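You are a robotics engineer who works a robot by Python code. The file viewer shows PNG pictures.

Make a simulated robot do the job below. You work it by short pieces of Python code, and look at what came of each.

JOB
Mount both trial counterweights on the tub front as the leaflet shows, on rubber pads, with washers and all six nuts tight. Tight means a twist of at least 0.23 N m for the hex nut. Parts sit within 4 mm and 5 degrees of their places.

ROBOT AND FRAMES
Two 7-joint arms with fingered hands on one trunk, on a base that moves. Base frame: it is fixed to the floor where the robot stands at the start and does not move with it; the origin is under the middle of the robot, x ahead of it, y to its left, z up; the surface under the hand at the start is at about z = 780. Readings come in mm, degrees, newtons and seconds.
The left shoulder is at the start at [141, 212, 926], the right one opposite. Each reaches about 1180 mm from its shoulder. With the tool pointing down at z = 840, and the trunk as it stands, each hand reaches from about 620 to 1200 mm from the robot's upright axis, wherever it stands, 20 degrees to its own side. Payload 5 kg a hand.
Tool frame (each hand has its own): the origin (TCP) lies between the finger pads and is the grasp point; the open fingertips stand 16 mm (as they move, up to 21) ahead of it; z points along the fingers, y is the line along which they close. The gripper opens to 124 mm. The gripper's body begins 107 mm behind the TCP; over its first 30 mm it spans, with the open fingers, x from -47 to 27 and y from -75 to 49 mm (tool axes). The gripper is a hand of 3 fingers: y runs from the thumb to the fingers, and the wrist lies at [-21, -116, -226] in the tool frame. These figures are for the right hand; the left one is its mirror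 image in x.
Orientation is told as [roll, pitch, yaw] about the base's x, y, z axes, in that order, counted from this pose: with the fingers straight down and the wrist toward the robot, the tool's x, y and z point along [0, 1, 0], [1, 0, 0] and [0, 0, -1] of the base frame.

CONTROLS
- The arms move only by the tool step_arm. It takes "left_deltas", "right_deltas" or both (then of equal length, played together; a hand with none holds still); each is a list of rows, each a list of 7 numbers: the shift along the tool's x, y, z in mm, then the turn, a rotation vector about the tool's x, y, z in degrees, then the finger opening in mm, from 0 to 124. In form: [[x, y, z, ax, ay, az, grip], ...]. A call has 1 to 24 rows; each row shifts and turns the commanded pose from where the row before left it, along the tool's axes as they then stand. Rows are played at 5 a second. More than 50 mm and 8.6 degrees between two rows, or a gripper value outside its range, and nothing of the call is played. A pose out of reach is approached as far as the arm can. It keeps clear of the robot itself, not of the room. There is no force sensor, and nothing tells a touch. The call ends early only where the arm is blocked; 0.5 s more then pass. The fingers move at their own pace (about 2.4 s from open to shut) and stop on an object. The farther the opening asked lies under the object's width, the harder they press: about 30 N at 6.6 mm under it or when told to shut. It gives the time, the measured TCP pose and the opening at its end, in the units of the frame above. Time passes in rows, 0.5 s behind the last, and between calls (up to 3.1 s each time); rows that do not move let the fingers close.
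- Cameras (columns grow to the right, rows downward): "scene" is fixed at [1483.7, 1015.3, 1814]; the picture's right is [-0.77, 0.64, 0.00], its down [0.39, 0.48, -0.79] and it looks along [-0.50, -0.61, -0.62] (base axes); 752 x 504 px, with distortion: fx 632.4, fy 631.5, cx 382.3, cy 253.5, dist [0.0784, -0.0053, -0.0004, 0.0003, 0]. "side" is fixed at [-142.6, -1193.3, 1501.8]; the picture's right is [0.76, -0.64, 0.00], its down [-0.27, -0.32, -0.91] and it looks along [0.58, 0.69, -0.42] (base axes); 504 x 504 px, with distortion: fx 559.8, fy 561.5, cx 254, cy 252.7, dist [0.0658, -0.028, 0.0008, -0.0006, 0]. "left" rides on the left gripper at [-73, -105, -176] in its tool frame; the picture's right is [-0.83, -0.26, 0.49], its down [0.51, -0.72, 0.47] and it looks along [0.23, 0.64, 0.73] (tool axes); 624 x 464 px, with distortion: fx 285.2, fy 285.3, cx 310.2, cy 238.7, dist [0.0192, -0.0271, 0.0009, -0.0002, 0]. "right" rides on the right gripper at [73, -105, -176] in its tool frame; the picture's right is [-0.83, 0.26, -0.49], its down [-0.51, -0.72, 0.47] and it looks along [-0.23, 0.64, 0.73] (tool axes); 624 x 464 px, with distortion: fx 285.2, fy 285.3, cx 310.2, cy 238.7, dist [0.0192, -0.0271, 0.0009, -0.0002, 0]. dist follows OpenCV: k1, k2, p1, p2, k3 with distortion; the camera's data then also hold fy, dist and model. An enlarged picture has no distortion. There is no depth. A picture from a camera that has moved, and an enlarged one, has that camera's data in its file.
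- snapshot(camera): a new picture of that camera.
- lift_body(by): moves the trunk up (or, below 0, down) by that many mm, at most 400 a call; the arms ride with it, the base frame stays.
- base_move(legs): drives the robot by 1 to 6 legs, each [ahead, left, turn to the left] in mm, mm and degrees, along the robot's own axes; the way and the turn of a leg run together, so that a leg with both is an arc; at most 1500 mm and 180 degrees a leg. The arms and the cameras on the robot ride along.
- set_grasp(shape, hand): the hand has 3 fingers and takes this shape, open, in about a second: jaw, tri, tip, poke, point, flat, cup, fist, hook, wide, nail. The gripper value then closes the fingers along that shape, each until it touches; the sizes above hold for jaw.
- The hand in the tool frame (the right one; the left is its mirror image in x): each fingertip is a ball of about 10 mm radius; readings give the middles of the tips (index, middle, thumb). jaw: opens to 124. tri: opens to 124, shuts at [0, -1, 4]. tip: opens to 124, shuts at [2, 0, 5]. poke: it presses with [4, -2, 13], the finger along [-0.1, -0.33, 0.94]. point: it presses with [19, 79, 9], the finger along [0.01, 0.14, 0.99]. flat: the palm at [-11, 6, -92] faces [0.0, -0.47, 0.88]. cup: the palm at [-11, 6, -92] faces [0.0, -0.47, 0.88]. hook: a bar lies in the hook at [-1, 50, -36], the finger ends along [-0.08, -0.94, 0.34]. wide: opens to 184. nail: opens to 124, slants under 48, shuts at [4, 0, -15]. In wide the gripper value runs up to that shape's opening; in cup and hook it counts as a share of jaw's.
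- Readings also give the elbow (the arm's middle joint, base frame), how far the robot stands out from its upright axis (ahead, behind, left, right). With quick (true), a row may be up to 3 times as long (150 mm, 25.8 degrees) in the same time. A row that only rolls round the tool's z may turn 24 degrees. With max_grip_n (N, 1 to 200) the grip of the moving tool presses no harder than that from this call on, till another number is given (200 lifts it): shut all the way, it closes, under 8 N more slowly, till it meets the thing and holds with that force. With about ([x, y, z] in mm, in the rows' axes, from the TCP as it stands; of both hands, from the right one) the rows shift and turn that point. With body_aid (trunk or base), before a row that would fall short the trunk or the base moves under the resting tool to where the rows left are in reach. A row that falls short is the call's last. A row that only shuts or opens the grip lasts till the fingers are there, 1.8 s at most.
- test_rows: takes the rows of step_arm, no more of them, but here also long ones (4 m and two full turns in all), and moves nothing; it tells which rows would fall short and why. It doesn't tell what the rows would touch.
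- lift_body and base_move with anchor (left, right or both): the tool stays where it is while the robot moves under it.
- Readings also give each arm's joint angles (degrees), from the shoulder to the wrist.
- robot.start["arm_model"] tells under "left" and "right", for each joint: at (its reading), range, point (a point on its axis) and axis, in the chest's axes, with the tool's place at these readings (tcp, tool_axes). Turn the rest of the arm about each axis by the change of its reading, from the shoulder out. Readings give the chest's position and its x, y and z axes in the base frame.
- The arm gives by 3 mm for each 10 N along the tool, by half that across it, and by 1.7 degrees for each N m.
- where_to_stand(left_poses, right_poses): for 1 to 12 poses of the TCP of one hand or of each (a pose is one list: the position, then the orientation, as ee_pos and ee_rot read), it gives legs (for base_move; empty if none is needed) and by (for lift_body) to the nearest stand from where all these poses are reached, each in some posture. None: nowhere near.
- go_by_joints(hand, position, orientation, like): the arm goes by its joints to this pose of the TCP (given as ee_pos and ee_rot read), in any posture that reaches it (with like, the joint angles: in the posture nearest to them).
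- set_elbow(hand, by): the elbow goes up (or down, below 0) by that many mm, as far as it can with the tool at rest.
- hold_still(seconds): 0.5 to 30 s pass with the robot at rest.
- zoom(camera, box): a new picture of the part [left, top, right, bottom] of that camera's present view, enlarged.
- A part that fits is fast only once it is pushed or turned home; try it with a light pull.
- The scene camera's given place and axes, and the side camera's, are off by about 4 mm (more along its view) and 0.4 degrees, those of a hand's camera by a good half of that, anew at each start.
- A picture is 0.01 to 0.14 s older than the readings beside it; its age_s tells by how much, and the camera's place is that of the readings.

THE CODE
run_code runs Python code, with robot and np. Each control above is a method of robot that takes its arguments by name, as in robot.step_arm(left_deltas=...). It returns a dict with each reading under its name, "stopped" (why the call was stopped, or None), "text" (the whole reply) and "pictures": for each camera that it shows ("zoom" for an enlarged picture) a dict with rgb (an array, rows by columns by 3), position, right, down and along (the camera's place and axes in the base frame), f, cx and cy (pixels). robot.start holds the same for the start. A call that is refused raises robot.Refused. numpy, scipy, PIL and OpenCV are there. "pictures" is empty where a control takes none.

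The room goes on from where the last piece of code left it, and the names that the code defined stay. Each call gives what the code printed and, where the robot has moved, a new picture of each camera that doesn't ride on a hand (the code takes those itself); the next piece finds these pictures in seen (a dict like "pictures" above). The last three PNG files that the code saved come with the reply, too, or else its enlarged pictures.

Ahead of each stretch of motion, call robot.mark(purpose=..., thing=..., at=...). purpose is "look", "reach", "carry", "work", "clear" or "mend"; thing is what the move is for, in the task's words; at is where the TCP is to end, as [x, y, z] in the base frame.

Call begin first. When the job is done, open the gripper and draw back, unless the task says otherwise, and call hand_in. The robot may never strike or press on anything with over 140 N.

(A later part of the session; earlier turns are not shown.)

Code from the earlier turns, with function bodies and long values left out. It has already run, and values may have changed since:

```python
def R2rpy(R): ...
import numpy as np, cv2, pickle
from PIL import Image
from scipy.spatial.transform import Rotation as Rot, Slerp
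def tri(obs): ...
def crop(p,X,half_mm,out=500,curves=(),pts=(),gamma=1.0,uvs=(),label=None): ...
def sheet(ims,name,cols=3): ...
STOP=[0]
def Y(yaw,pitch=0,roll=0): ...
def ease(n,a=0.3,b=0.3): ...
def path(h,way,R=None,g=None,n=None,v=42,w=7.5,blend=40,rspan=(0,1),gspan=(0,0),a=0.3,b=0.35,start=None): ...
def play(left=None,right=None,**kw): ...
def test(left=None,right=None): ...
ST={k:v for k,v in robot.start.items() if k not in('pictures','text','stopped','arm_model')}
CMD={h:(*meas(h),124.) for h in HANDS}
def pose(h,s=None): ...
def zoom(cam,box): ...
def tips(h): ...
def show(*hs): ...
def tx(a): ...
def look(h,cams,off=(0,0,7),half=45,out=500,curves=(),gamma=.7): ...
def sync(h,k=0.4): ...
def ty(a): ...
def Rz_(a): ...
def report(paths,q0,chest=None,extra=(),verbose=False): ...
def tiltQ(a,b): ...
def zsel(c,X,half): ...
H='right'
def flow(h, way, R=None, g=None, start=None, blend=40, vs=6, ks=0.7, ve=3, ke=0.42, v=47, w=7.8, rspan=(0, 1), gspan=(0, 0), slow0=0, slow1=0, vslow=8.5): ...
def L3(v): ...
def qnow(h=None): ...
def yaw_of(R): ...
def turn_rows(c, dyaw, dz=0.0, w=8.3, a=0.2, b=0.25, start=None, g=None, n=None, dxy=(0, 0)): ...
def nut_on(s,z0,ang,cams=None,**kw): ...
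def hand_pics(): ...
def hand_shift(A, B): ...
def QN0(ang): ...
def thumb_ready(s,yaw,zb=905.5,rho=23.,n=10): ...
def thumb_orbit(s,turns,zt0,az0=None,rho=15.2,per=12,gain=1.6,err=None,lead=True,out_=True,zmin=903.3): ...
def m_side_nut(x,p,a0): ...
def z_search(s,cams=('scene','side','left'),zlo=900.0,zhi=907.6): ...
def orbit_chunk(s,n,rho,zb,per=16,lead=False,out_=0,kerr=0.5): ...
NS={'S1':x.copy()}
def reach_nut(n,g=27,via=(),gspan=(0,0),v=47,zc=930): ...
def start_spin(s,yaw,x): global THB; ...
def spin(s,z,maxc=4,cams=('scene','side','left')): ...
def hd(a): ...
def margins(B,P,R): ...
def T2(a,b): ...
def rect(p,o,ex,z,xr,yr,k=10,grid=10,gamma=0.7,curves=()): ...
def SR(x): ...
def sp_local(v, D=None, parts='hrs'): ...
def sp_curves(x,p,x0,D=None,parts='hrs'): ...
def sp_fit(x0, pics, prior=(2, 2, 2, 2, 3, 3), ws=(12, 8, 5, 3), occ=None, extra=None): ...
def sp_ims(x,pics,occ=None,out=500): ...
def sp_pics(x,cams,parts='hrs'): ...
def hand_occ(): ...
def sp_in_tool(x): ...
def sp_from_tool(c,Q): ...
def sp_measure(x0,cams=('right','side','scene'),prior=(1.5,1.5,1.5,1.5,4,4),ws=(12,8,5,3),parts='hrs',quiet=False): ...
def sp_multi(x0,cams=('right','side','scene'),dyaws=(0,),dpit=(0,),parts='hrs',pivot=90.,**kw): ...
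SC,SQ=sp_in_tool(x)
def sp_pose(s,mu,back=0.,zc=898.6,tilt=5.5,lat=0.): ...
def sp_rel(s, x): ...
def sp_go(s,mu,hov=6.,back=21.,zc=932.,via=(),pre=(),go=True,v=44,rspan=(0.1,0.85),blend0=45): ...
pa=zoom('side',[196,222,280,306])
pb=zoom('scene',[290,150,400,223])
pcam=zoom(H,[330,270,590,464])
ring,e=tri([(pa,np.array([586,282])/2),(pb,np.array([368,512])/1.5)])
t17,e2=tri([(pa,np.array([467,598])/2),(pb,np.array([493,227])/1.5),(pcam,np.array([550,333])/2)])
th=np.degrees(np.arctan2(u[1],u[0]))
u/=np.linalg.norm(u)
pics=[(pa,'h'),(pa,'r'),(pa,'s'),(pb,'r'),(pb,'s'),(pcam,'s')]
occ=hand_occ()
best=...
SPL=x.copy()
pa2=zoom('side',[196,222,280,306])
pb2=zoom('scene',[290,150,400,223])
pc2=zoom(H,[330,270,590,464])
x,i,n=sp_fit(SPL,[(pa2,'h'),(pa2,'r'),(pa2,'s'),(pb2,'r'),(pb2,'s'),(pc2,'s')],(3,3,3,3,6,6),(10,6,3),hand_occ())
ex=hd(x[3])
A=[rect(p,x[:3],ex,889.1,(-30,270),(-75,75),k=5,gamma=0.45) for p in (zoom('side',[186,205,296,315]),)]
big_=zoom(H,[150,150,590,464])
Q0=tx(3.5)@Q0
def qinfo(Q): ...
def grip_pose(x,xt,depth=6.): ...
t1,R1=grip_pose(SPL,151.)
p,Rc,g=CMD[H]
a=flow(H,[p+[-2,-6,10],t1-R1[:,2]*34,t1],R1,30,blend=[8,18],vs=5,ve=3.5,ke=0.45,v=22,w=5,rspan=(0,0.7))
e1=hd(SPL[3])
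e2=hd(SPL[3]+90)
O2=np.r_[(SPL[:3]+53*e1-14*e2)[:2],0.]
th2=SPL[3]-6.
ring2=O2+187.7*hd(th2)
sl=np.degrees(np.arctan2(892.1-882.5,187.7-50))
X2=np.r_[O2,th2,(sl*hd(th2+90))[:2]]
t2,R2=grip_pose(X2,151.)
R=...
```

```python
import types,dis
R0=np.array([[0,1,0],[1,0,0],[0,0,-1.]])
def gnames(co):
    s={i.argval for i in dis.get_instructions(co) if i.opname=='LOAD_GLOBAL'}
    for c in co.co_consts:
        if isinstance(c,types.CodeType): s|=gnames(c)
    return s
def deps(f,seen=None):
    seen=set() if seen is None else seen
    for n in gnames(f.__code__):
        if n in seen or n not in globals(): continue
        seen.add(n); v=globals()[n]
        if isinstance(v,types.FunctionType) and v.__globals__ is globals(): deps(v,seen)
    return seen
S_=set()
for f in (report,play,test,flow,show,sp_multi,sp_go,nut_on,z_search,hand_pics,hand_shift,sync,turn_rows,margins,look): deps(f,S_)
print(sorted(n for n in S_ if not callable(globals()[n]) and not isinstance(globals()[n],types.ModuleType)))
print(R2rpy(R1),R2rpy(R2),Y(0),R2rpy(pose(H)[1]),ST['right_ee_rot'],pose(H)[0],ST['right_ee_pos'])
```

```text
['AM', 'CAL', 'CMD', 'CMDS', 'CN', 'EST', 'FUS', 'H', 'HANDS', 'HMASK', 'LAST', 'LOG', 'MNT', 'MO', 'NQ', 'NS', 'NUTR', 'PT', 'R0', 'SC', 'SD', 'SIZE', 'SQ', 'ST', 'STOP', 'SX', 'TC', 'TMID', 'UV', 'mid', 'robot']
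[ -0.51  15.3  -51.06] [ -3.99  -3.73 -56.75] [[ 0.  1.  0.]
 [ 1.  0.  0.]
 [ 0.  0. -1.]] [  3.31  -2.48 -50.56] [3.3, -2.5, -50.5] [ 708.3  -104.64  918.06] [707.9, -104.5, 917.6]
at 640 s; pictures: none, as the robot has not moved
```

```python
robot.mark(purpose='mend',thing='spanner',at=L3(t1))
play(right=a); show(H); print(tips(H))
x,ims=sp_multi(SPL); Gp=SPL[:3]+SR(SPL)@[151,0.3,0]
sheet(ims+[crop(zsel(c,Gp,50),Gp,45,400,gamma=.7) for c in ('side','scene',H)],'a.png',4)
print('tips in spanner frame',((tips(H)-x[:3])@SR(x)).round(1))
```

```text
right p [ 687.5 -166.3  890.4] rpy [ -0.4  15.4 -50.9] dp [-0.46  0.87 -1.35] dr [0.18 0.03 0.09] g 28.4 tips [[9.3, 25.1, 4.6], [-16.9, 23.9, 4.4], [-0.2, -26.0, 3.5]] q [125, 63, -111, 111, 66, -73, 86] elb [252.0, -314.0, 1251.0]
stop 222 t 641.8 chest [196.5, 361.0, 1242.7] base [142.7, 379.4, -18.7]
[[ 709.11 -178.31  879.23]
 [ 688.1  -194.    879.93]
 [ 670.9  -146.28  893.97]]
spanner [ 577.33 -269.64  892.3    42.49   14.44   12.32] 364 467 in tool [-150.64    9.94   -3.61] yaw in hand -3.38 pitch -0.16 roll 3.53
tips in spanner frame [[158.7 -25.1  -7.1]
 [132.7 -22.3  -7. ]
 [152.3  26.5  -9.2]]
at 642 s; pictures: scene, side, a.png
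```

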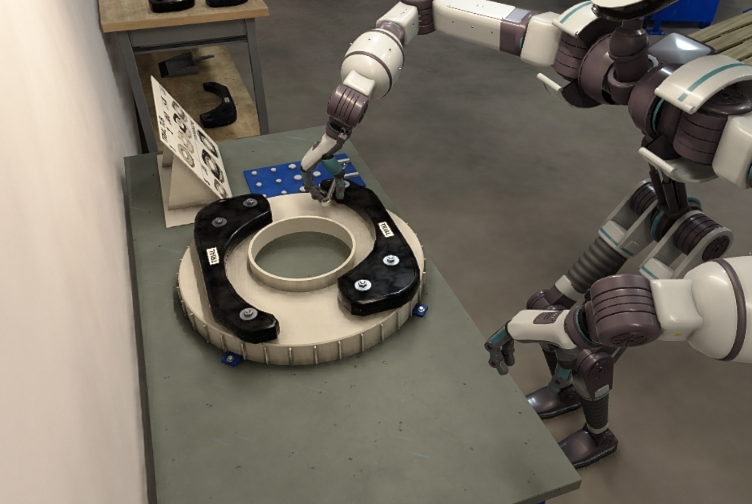

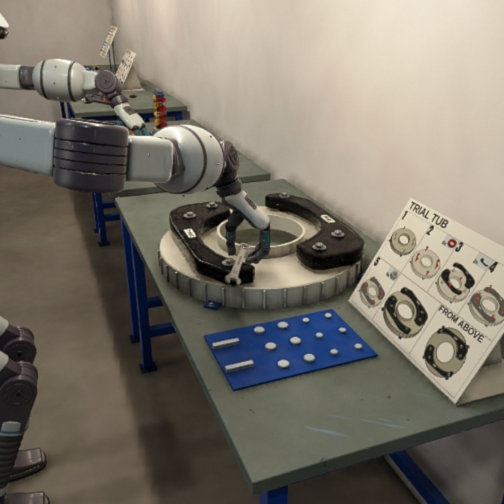

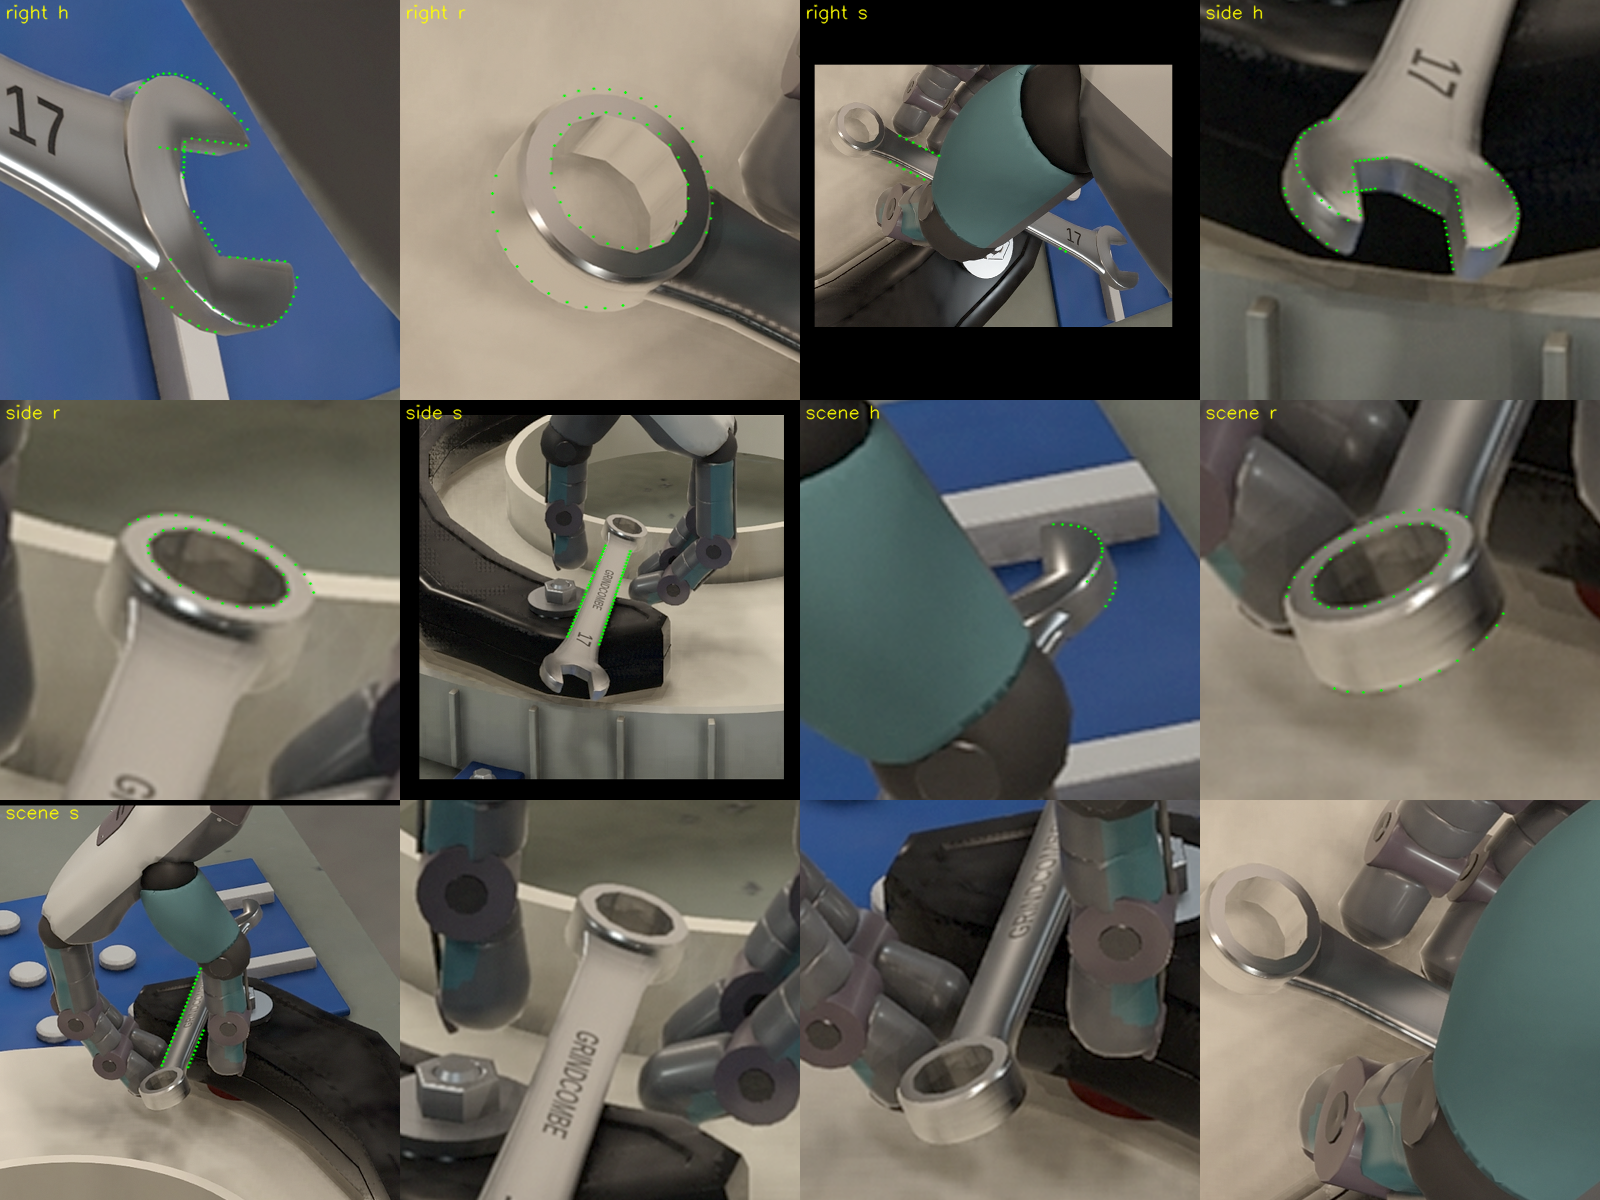

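```python
p,Rc,g=CMD[H]; p2=p-Rc[:,2]*1.3+Rc[:,1]*0.8
play(right=[(p2,Rc,24),(p2,Rc,0),(p2,Rc,0),(p2,Rc,0)],max_grip_n=7); show(H)
x,ims=sp_multi(SPL,dyaws=(-1.5,0,1.5),dpit=(0,-1.5))
sheet(ims+[crop(zsel(c,Gp,50),Gp,45,400,gamma=.7) for c in ('side','scene',H)],'a.png',4)
print('tips in spanner frame',((tips(H)-x[:3])@SR(x)).round(1))
```

```text
right p [ 688.2 -166.8  891.8] rpy [ -0.4  15.4 -51. ] dp [-0.39  1.3  -1.06] dr [ 0.17 -0.    0.02] g 4.6 tips [[7.1, 10.0, 4.4], [-16.0, 11.4, 3.7], [-0.6, -9.2, 1.6]] q [125, 63, -111, 111, 66, -73, 86] elb [252.0, -314.0, 1251.0]
stop 223 t 643.7 chest [196.5, 361.0, 1242.7] base [142.7, 379.4, -18.7]
spanner [ 573.71 -267.9   889.65   39.6    13.09    9.56] 153 308 in tool [-152.66    6.87    1.33] yaw in hand -0.71 pitch -1.20 roll 0.76
tips in spanner frame [[159.6  -5.2  -6.4]
 [136.5  -6.3  -5.2]
 [152.2  14.1  -3.6]]
at 644 s; pictures: scene, side, a.png
```

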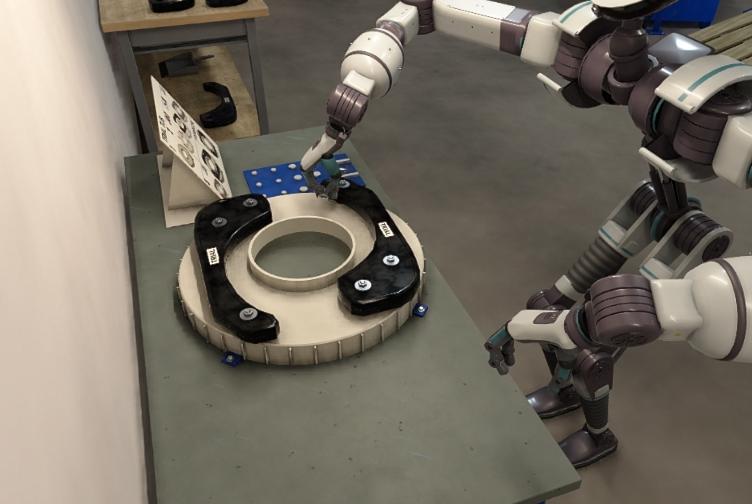

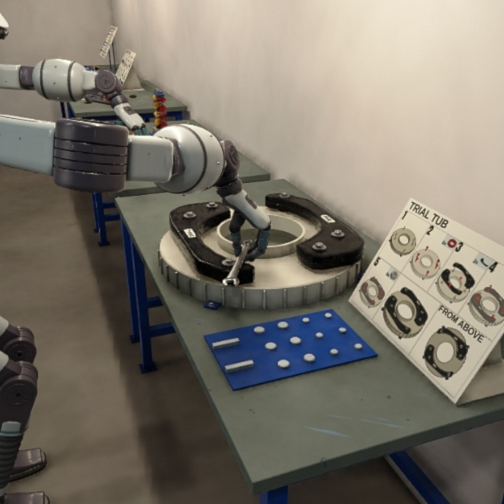

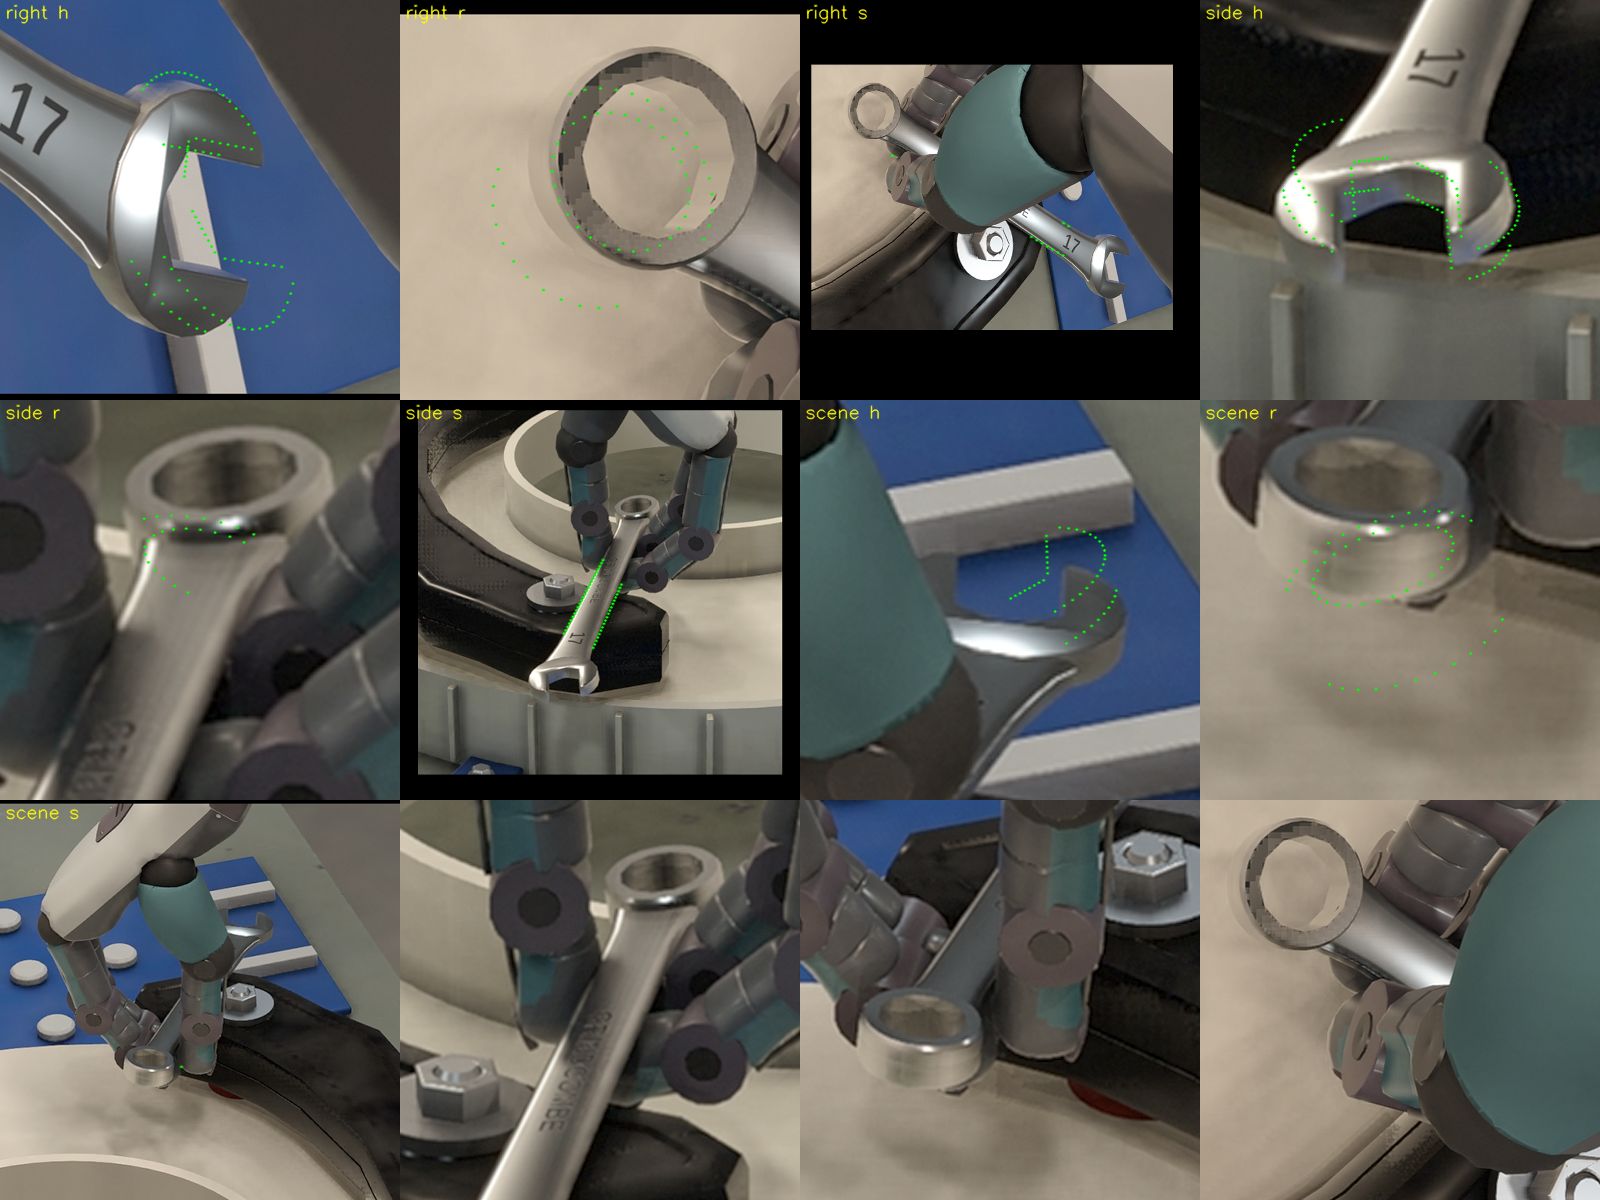

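```python
def xof(O,Rm):
    n=Rm[:,2]; ax=np.cross([0,0,1.],n); tv=ax/max(np.linalg.norm(ax),1e-9)*np.degrees(np.arccos(np.clip(n[2],-1,1))); Z=tiltQ(tv[0],tv[1]).T@Rm
    return np.r_[O,np.degrees(np.arctan2(Z[1,0],Z[0,0])),tv[:2]]
def sp_try(cands,cams=('right','side','scene'),parts='hrs',ws=(16,10,6,3),prior=(3,3,3,3,6,6),out=400):
    pics=sp_pics(cands[0],cams,parts); occ=hand_occ(); best=None
    for x1 in cands:
        x,i,n=sp_fit(x1,pics,prior,ws,occ)
        if best is None or i>best[1]: best=(x,i,n)
    x,i,n=best; c,Q=sp_in_tool(x); Rs=SR(x)
    print('spanner',x.round(2),i,n,'world pitch %.1f roll %.1f'%(np.degrees(np.arcsin(Rs[2,0])),np.degrees(np.arcsin(Rs[2,1]))),'in tool',c.round(2),'yaw/pitch/roll',qinfo(Q),'tips',((tips(H)-x[:3])@Rs).round(1).tolist())
    return x,sp_ims(x,pics,occ,out)
C_=[]
for pit in (5,7):
    for rol in (-12,-5):
        for th in (39.5,41):
            Rm=Rz_(th)@ty(-pit)@tx(rol); piv=SPL[:3]+SR(SPL)@[62,0,0]+[-1,1,-0.5]; C_.append(xof(piv-Rm[:,0]*62,Rm))
x,ims=sp_try(C_,ws=(24,16,10,6,3)); sheet(ims,'a.png',3)
```

```text
spanner [ 573.65 -265.65  887.16   37.62   -2.05   -8.72] 339 461 world pitch 5.6 roll -6.9 in tool [-151.26    5.82    4.21] yaw/pitch/roll [ -0.51  -6.1  -22.55] tips [[157.4, 1.3, -17.9], [134.5, -1.0, -15.4], [150.2, 17.8, -7.2]]
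at 644 s; pictures: a.png
```

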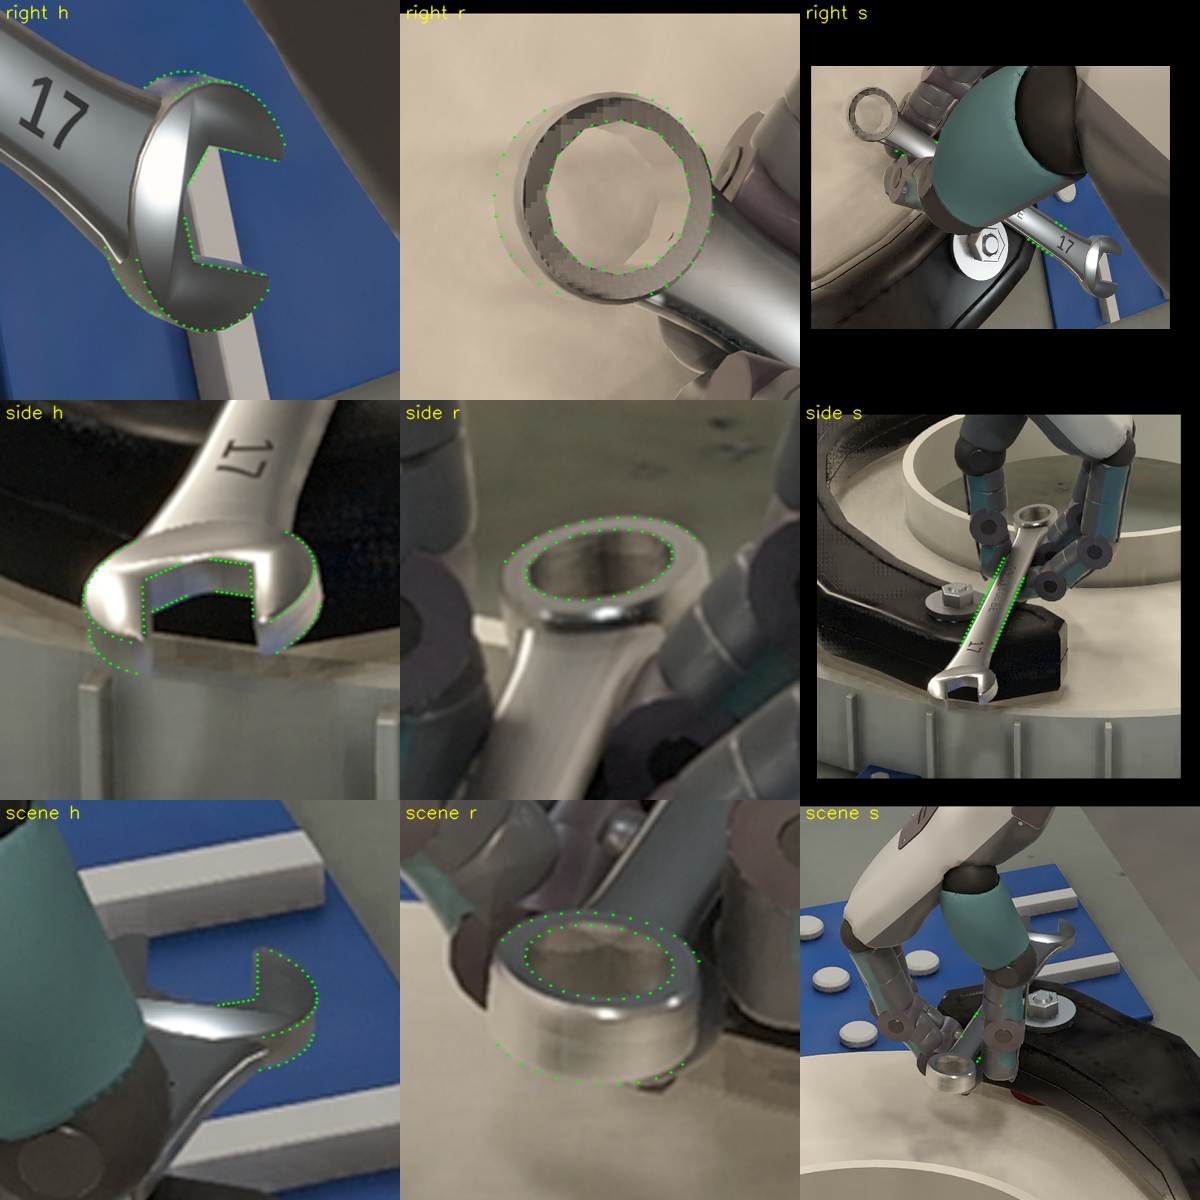

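```python
XC=x.copy(); SC,SQ=sp_in_tool(x); p,Rc,g=CMD[H]; d=52*hd(27)
b=path(H,[p+d],Rz_(-3)@Rc,v=9,a=0.35,b=0.4); print(len(b))
robot.mark(purpose='mend',thing='spanner',at=L3(p+d-[0,0,20])); play(right=b); show(H)
x0=sp_from_tool(SC,SQ); Rm=SR(x0); piv=x0[:3]+Rm[:,0]*151; C_=[]
for sl in (0,5,10):
    for dp in (0,2.2):
        R_=Rm@ty(dp); C_.append(xof(piv-R_[:,0]*(151+sl),R_))
x,ims=sp_try(C_,ws=(24,16,10,6,3)); sheet(ims,'a.png',3); rg_=x[:3]+SR(x)@[187.7,-.7,0]; print('ring',rg_,np.hypot(*(rg_[:2]-[860.5,-46])))
```

```text
8
right p [ 734.  -144.7  891. ] rpy [ -0.4  15.3 -53.8] dp [-0.94 -0.26 -1.84] dr [ 0.03 -0.07  0.2 ] g 1.1 tips [[8.1, 8.8, 3.8], [-16.5, 9.1, 2.7], [0.8, -7.4, 3.7]] q [125, 56, -111, 106, 67, -74, 90] elb [304.0, -298.0, 1254.0]
stop 224 t 645.6 chest [196.5, 359.4, 1237.6] base [142.7, 379.4, -18.7]
spanner [ 616.59 -241.79  885.54   36.29  -10.7   -15.44] 156 289 world pitch 6.0 roll -17.7 in tool [-152.06   10.19    3.99] yaw/pitch/roll [ -2.62  -5.96 -33.12] tips [[159.2, 4.0, -17.0], [134.9, 2.7, -13.5], [152.7, 17.4, -7.3]]
ring [ 765.6  -129.4   905.44] 126.33668977325031
at 646 s; pictures: scene, side, a.png
```

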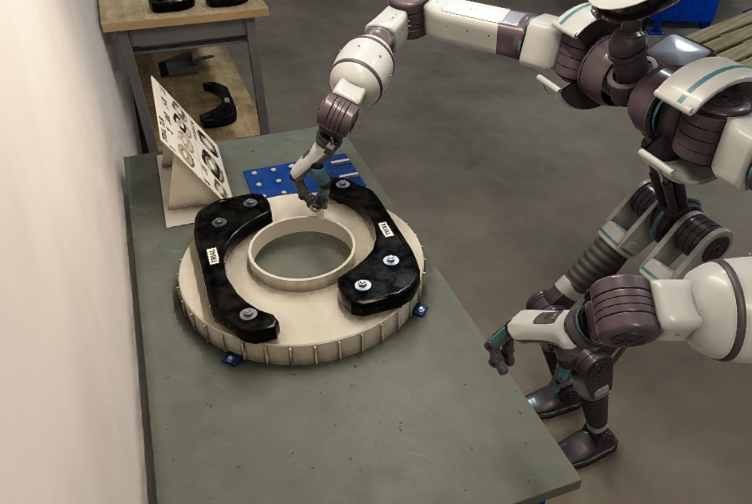

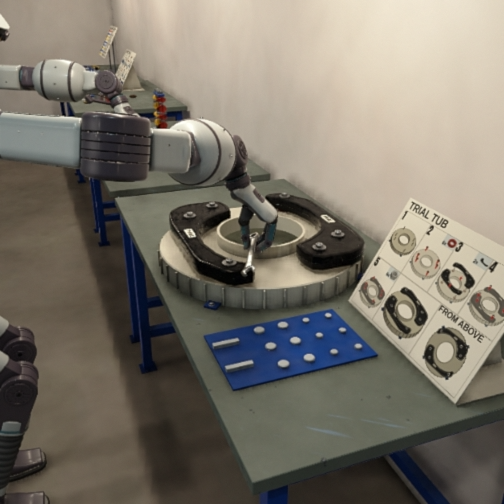

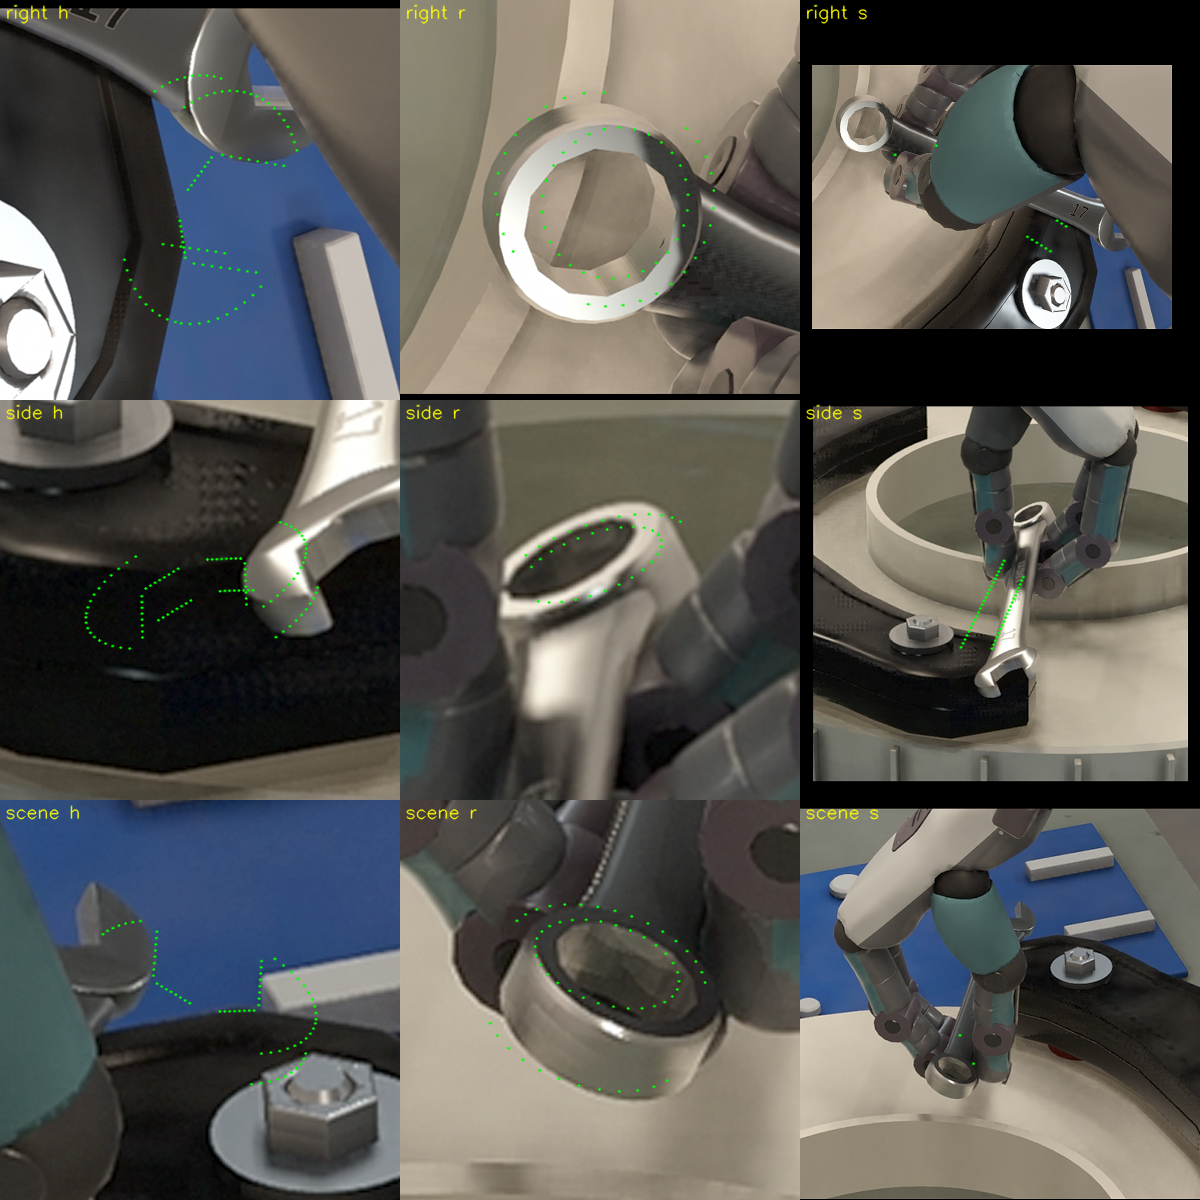

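```python
C_=[]
for th in (44,46):
    for pit in (2,4):
        for rol in (-26,-33):
            Rm=Rz_(th)@ty(-pit)@tx(rol); C_.append(xof(np.array([764.5,-128.5,905.])-Rm@[187.7,-.7,0],Rm))
x,ims=sp_try(C_,ws=(24,16,10,6,3)); sheet(ims,'a.png',3); rg_=x[:3]+SR(x)@[187.7,-.7,0]; print('ring',rg_,np.hypot(*(rg_[:2]-[860.5,-46])))
for k in (0,20,40,60,86): X=x[:3]+SR(x)[:,0]*k; print(k,np.round([(X-SPL[:3])@e1,(X-SPL[:3])@e2,X[2]],1))
p=zoom('side',[205,235,275,305]); Image.fromarray(np.asarray(p['rgb']).astype(np.uint8)).resize((1008,1008),Image.BICUBIC).save('b.png')
```

```text
spanner [ 633.39 -260.74  896.37   45.07  -16.6   -20.62] 301 367 world pitch 2.7 roll -26.3 in tool [-149.82   31.65  -13.11] yaw/pitch/roll [ -9.91  -0.55 -41.  ] tips [[159.3, 8.7, -16.9], [135.1, 10.8, -13.3], [154.9, 21.5, -5.4]]
ring [ 764.76 -126.99  905.57] 125.4055241722182
0 [ 47.6 -31.1 896.4]
20 [ 67.6 -30.  897.3]
40 [ 87.5 -28.9 898.3]
60 [107.5 -27.8 899.2]
86 [133.4 -26.3 900.4]
at 646 s; pictures: a.png, b.png
```

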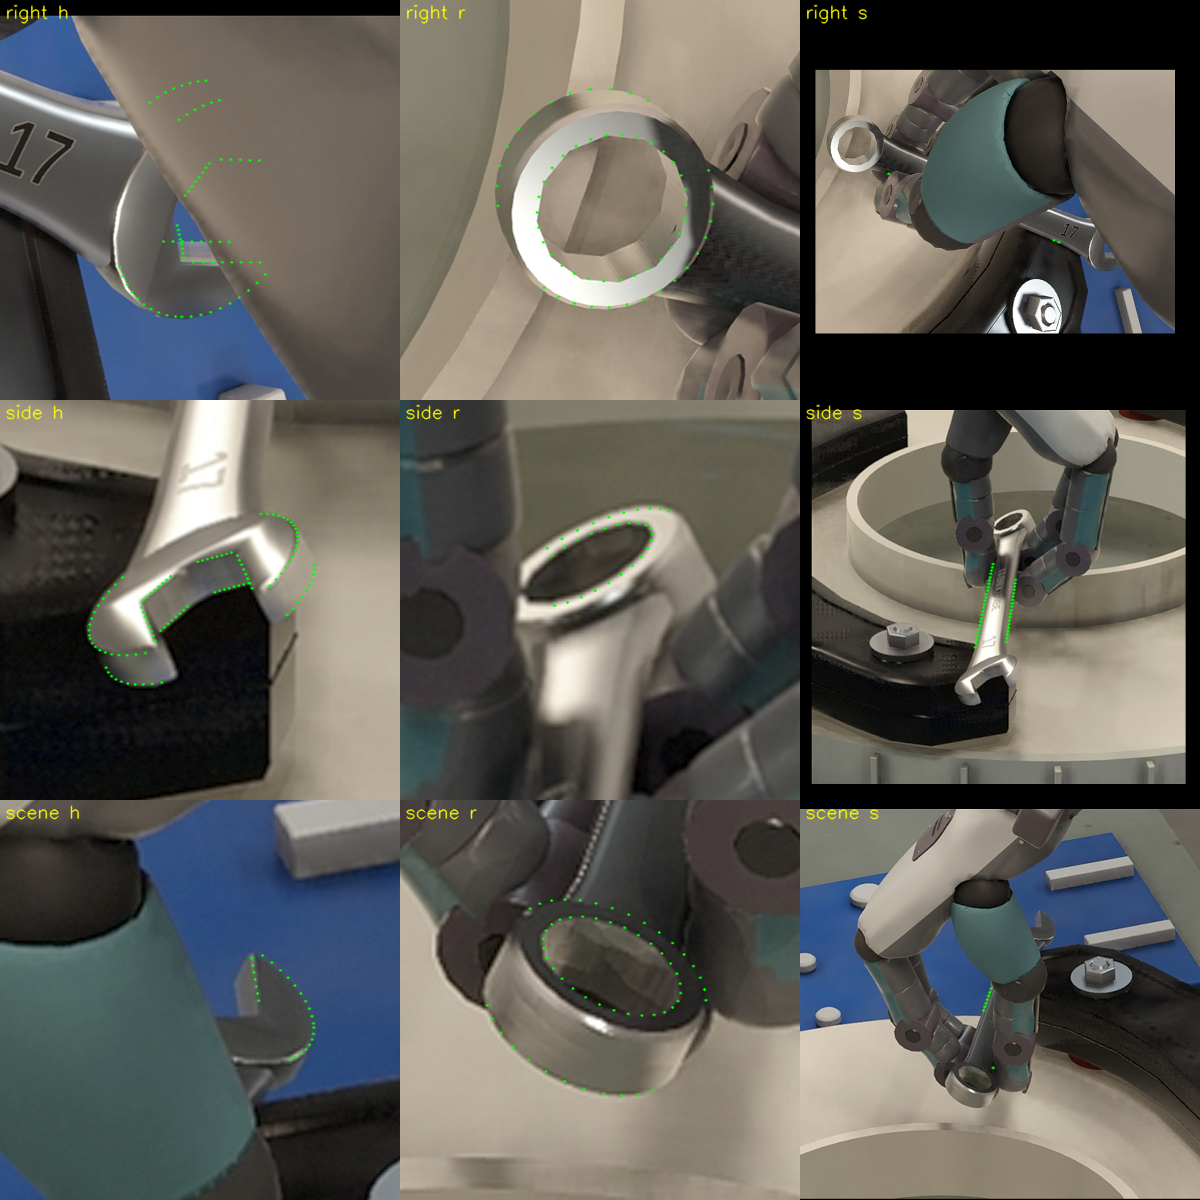

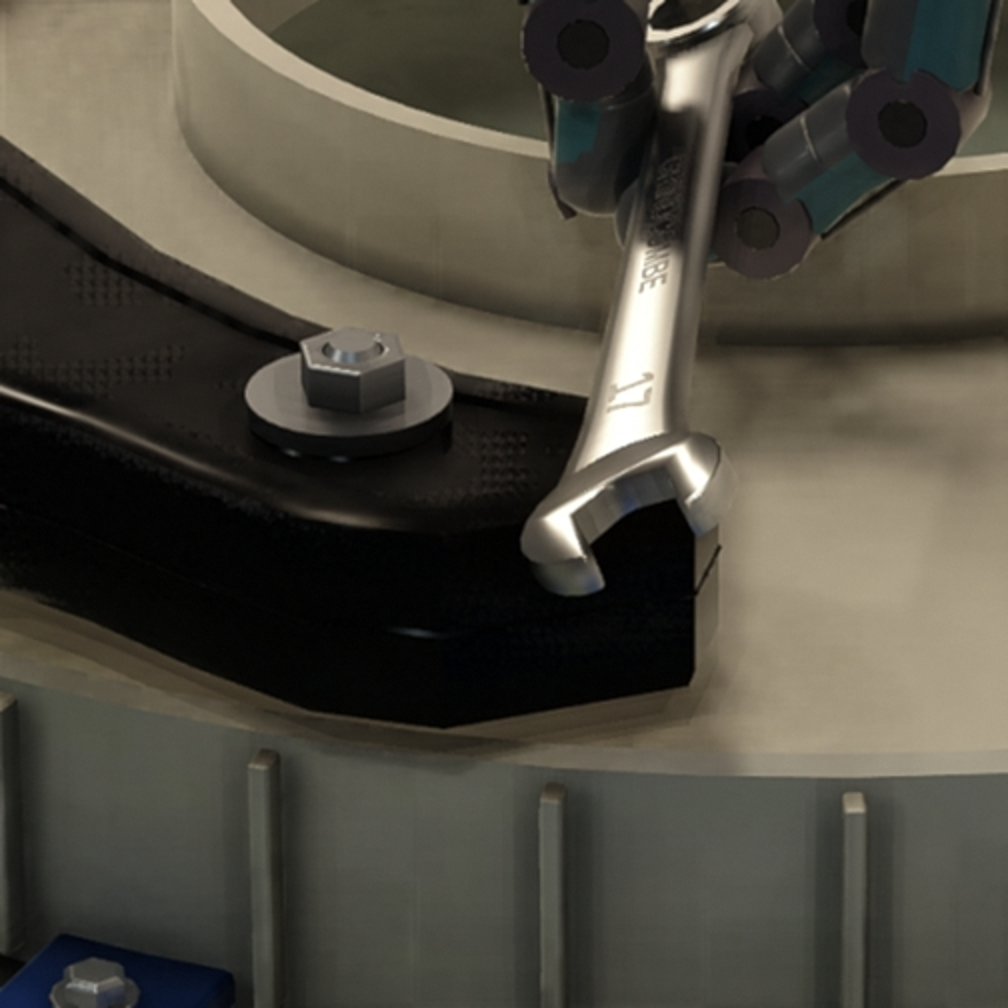

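```python
XC=x.copy(); SC,SQ=sp_in_tool(x); p,Rc,g=CMD[H]; P,Rm=pose(H)
piv=XC[:3]+SR(XC)[:,0]*152; ax=SR(XC)[:,0]; b=[]
for f in ease(7,0.3,0.35):
    Q=Rz_(-13*f**1.3)@Rot.from_rotvec(ax*np.radians(14*min(1,1.3*f))).as_matrix(); b.append((piv+Q@(p-piv)+np.array([0,0,-6.])*f+hd(-55)*3*f,Q@Rc,0))
print(report({H:b},{H:qnow()}),R2rpy(b[-1][1]),test(right=b))
play(right=b); show(H)
C_=[]
for th in (37,41,45):
    for rol in (-12,-22):
        Rm=Rz_(th)@ty(-1.5)@tx(rol); C_.append(xof(piv+[1.7,-2.5,-6]-Rm[:,0]*152,Rm))
x,ims=sp_try(C_,ws=(24,16,10,6,3)); sheet(ims,'a.png',3); rg_=x[:3]+SR(x)@[187.7,-.7,0]; print('ring',rg_,np.hypot(*(rg_[:2]-[860.5,-46])))
for k in (0,20,40,60,86): X=x[:3]+SR(x)[:,0]*k; print(k,np.round([(X-SPL[:3])@e1,(X-SPL[:3])@e2,X[2]],1))
p=zoom('side',[205,225,285,305]); Image.fromarray(np.asarray(p['rgb']).astype(np.uint8)).resize((1008,1008),Image.BICUBIC).save('b.png')
```

```text
| right margin 36 (j6) room 179 dq 3.9 err 0.0 end [124, 53, -108, 96, 84, -79, 91] [ -3.11  29.07 -67.38] every row is in reach
right fingertips at the last pose, as now bent (base frame): [[747.0, -146.0, 881.0], [725.0, -156.0, 883.0], [734.0, -137.0, 890.0]]
right p [ 737.1 -144.4  888.1] rpy [ -3.2  29.2 -67.6] dp [-0.06 -0.28 -1.12] dr [ 0.08  0.15 -0.21] g 0.0 tips [[8.1, 8.8, 3.8], [-16.1, 7.9, 3.0], [0.9, -6.4, 2.3]] q [124, 53, -110, 96, 84, -78, 91] elb [326.0, -290.0, 1254.0]
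stop 225 t 647.4 chest [196.7, 359.3, 1237.6] base [142.7, 379.4, -18.7]
spanner [ 634.27 -262.33  894.38   43.78  -11.15  -13.2 ] 255 383 world pitch 1.8 roll -17.2 in tool [-141.92   57.96  -31.69] yaw/pitch/roll [-19.84   5.77 -44.99] tips [[160.6, 10.6, -16.9], [138.1, 18.0, -11.5], [158.8, 21.4, -4.1]]
ring [ 769.57 -132.37  900.44] 125.4120409832179
0 [ 47.2 -32.9 894.4]
20 [ 67.2 -32.3 895. ]
40 [ 87.2 -31.8 895.6]
60 [107.2 -31.3 896.3]
86 [133.1 -30.6 897.1]
at 647 s; pictures: scene, side, a.png, b.png
```

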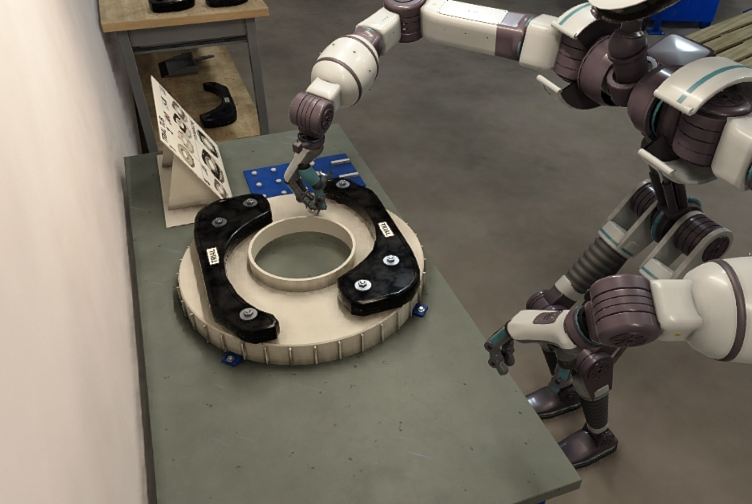

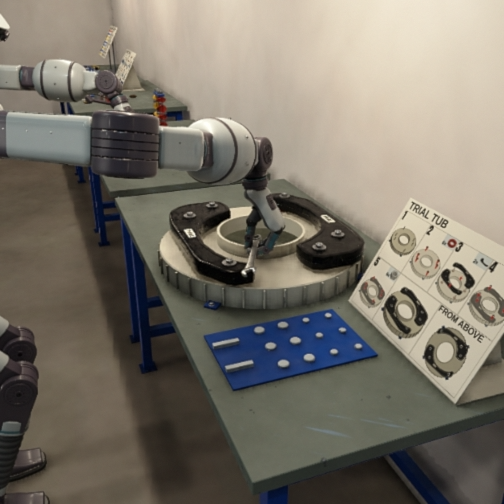

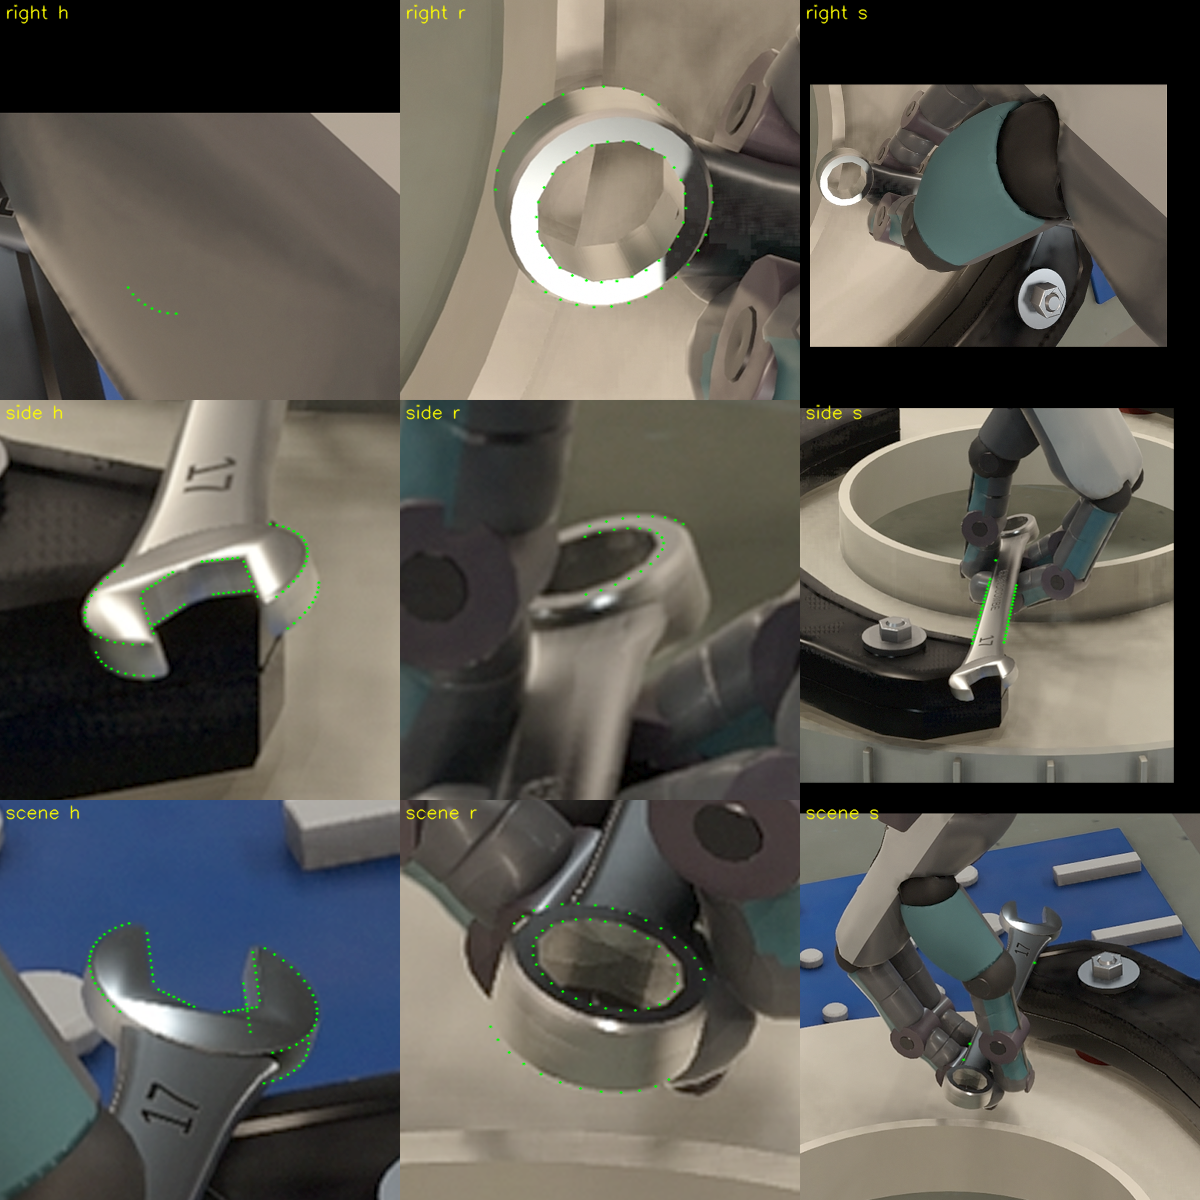

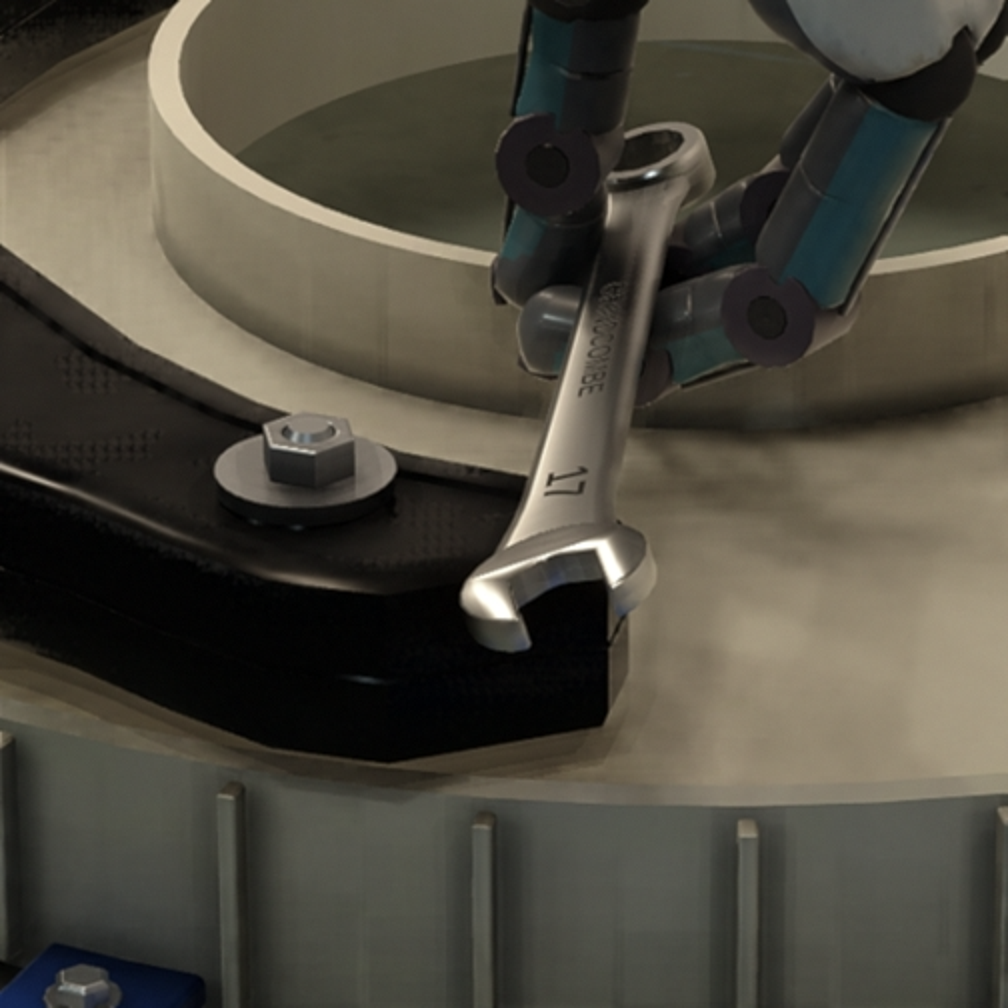

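```python
XC=x.copy(); p,Rc,g=CMD[H]
play(right=[(p+np.array([0,0,-20.])*f+hd(133)*2*f,Rc,0) for f in ease(5,0.35,0.5)]); show(H)
C_=[]
for th in (43,45):
    for rol in (-8,0,6):
        Rm=Rz_(th)@ty(3.2)@tx(rol); C_.append(xof(XC[:3]+SR(XC)[:,0]*30+[0,0,-3.2]-Rm[:,0]*30,Rm))
x,ims=sp_try(C_,ws=(24,16,10,6,3)); sheet(ims,'a.png',3); rg_=x[:3]+SR(x)@[187.7,-.7,0]; print('ring',rg_,np.hypot(*(rg_[:2]-[860.5,-46])))
for k in (0,20,40,60,86): X=x[:3]+SR(x)[:,0]*k; print(k,np.round([(X-SPL[:3])@e1,(X-SPL[:3])@e2,X[2]],1))
p=zoom('side',[205,225,285,305]); Image.fromarray(np.asarray(p['rgb']).astype(np.uint8)).resize((1008,1008),Image.BICUBIC).save('b.png')
```

```text
right p [ 736.4 -142.7  868.5] rpy [ -3.2  29.2 -67.6] dp [ 0.65 -0.04 -0.71] dr [ 0.08  0.13 -0.18] g 0.0 tips [[9.3, 8.5, 5.8], [-15.2, 7.3, 3.1], [0.9, -6.4, 2.3]] q [123, 53, -110, 96, 83, -77, 91] elb [328.0, -290.0, 1247.0]
stop 226 t 648.7 chest [196.3, 359.5, 1237.6] base [142.7, 379.4, -18.7]
spanner [ 636.97 -263.31  894.75   45.1     1.28    6.68] 278 403 world pitch -3.8 roll 5.6 in tool [-140.95   51.43  -51.03] yaw/pitch/roll [-18.22  11.27 -25.36] tips [[164.2, 4.2, -25.6], [141.3, 13.0, -23.9], [160.3, 18.5, -16.5]]
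ring [ 769.22 -130.7   882.23] 124.52150372186793
0 [ 48.5 -35.4 894.8]
20 [ 68.5 -34.5 893.4]
40 [ 88.4 -33.5 892.1]
60 [108.3 -32.5 890.8]
86 [134.2 -31.2 889. ]
at 649 s; pictures: scene, side, a.png, b.png
```

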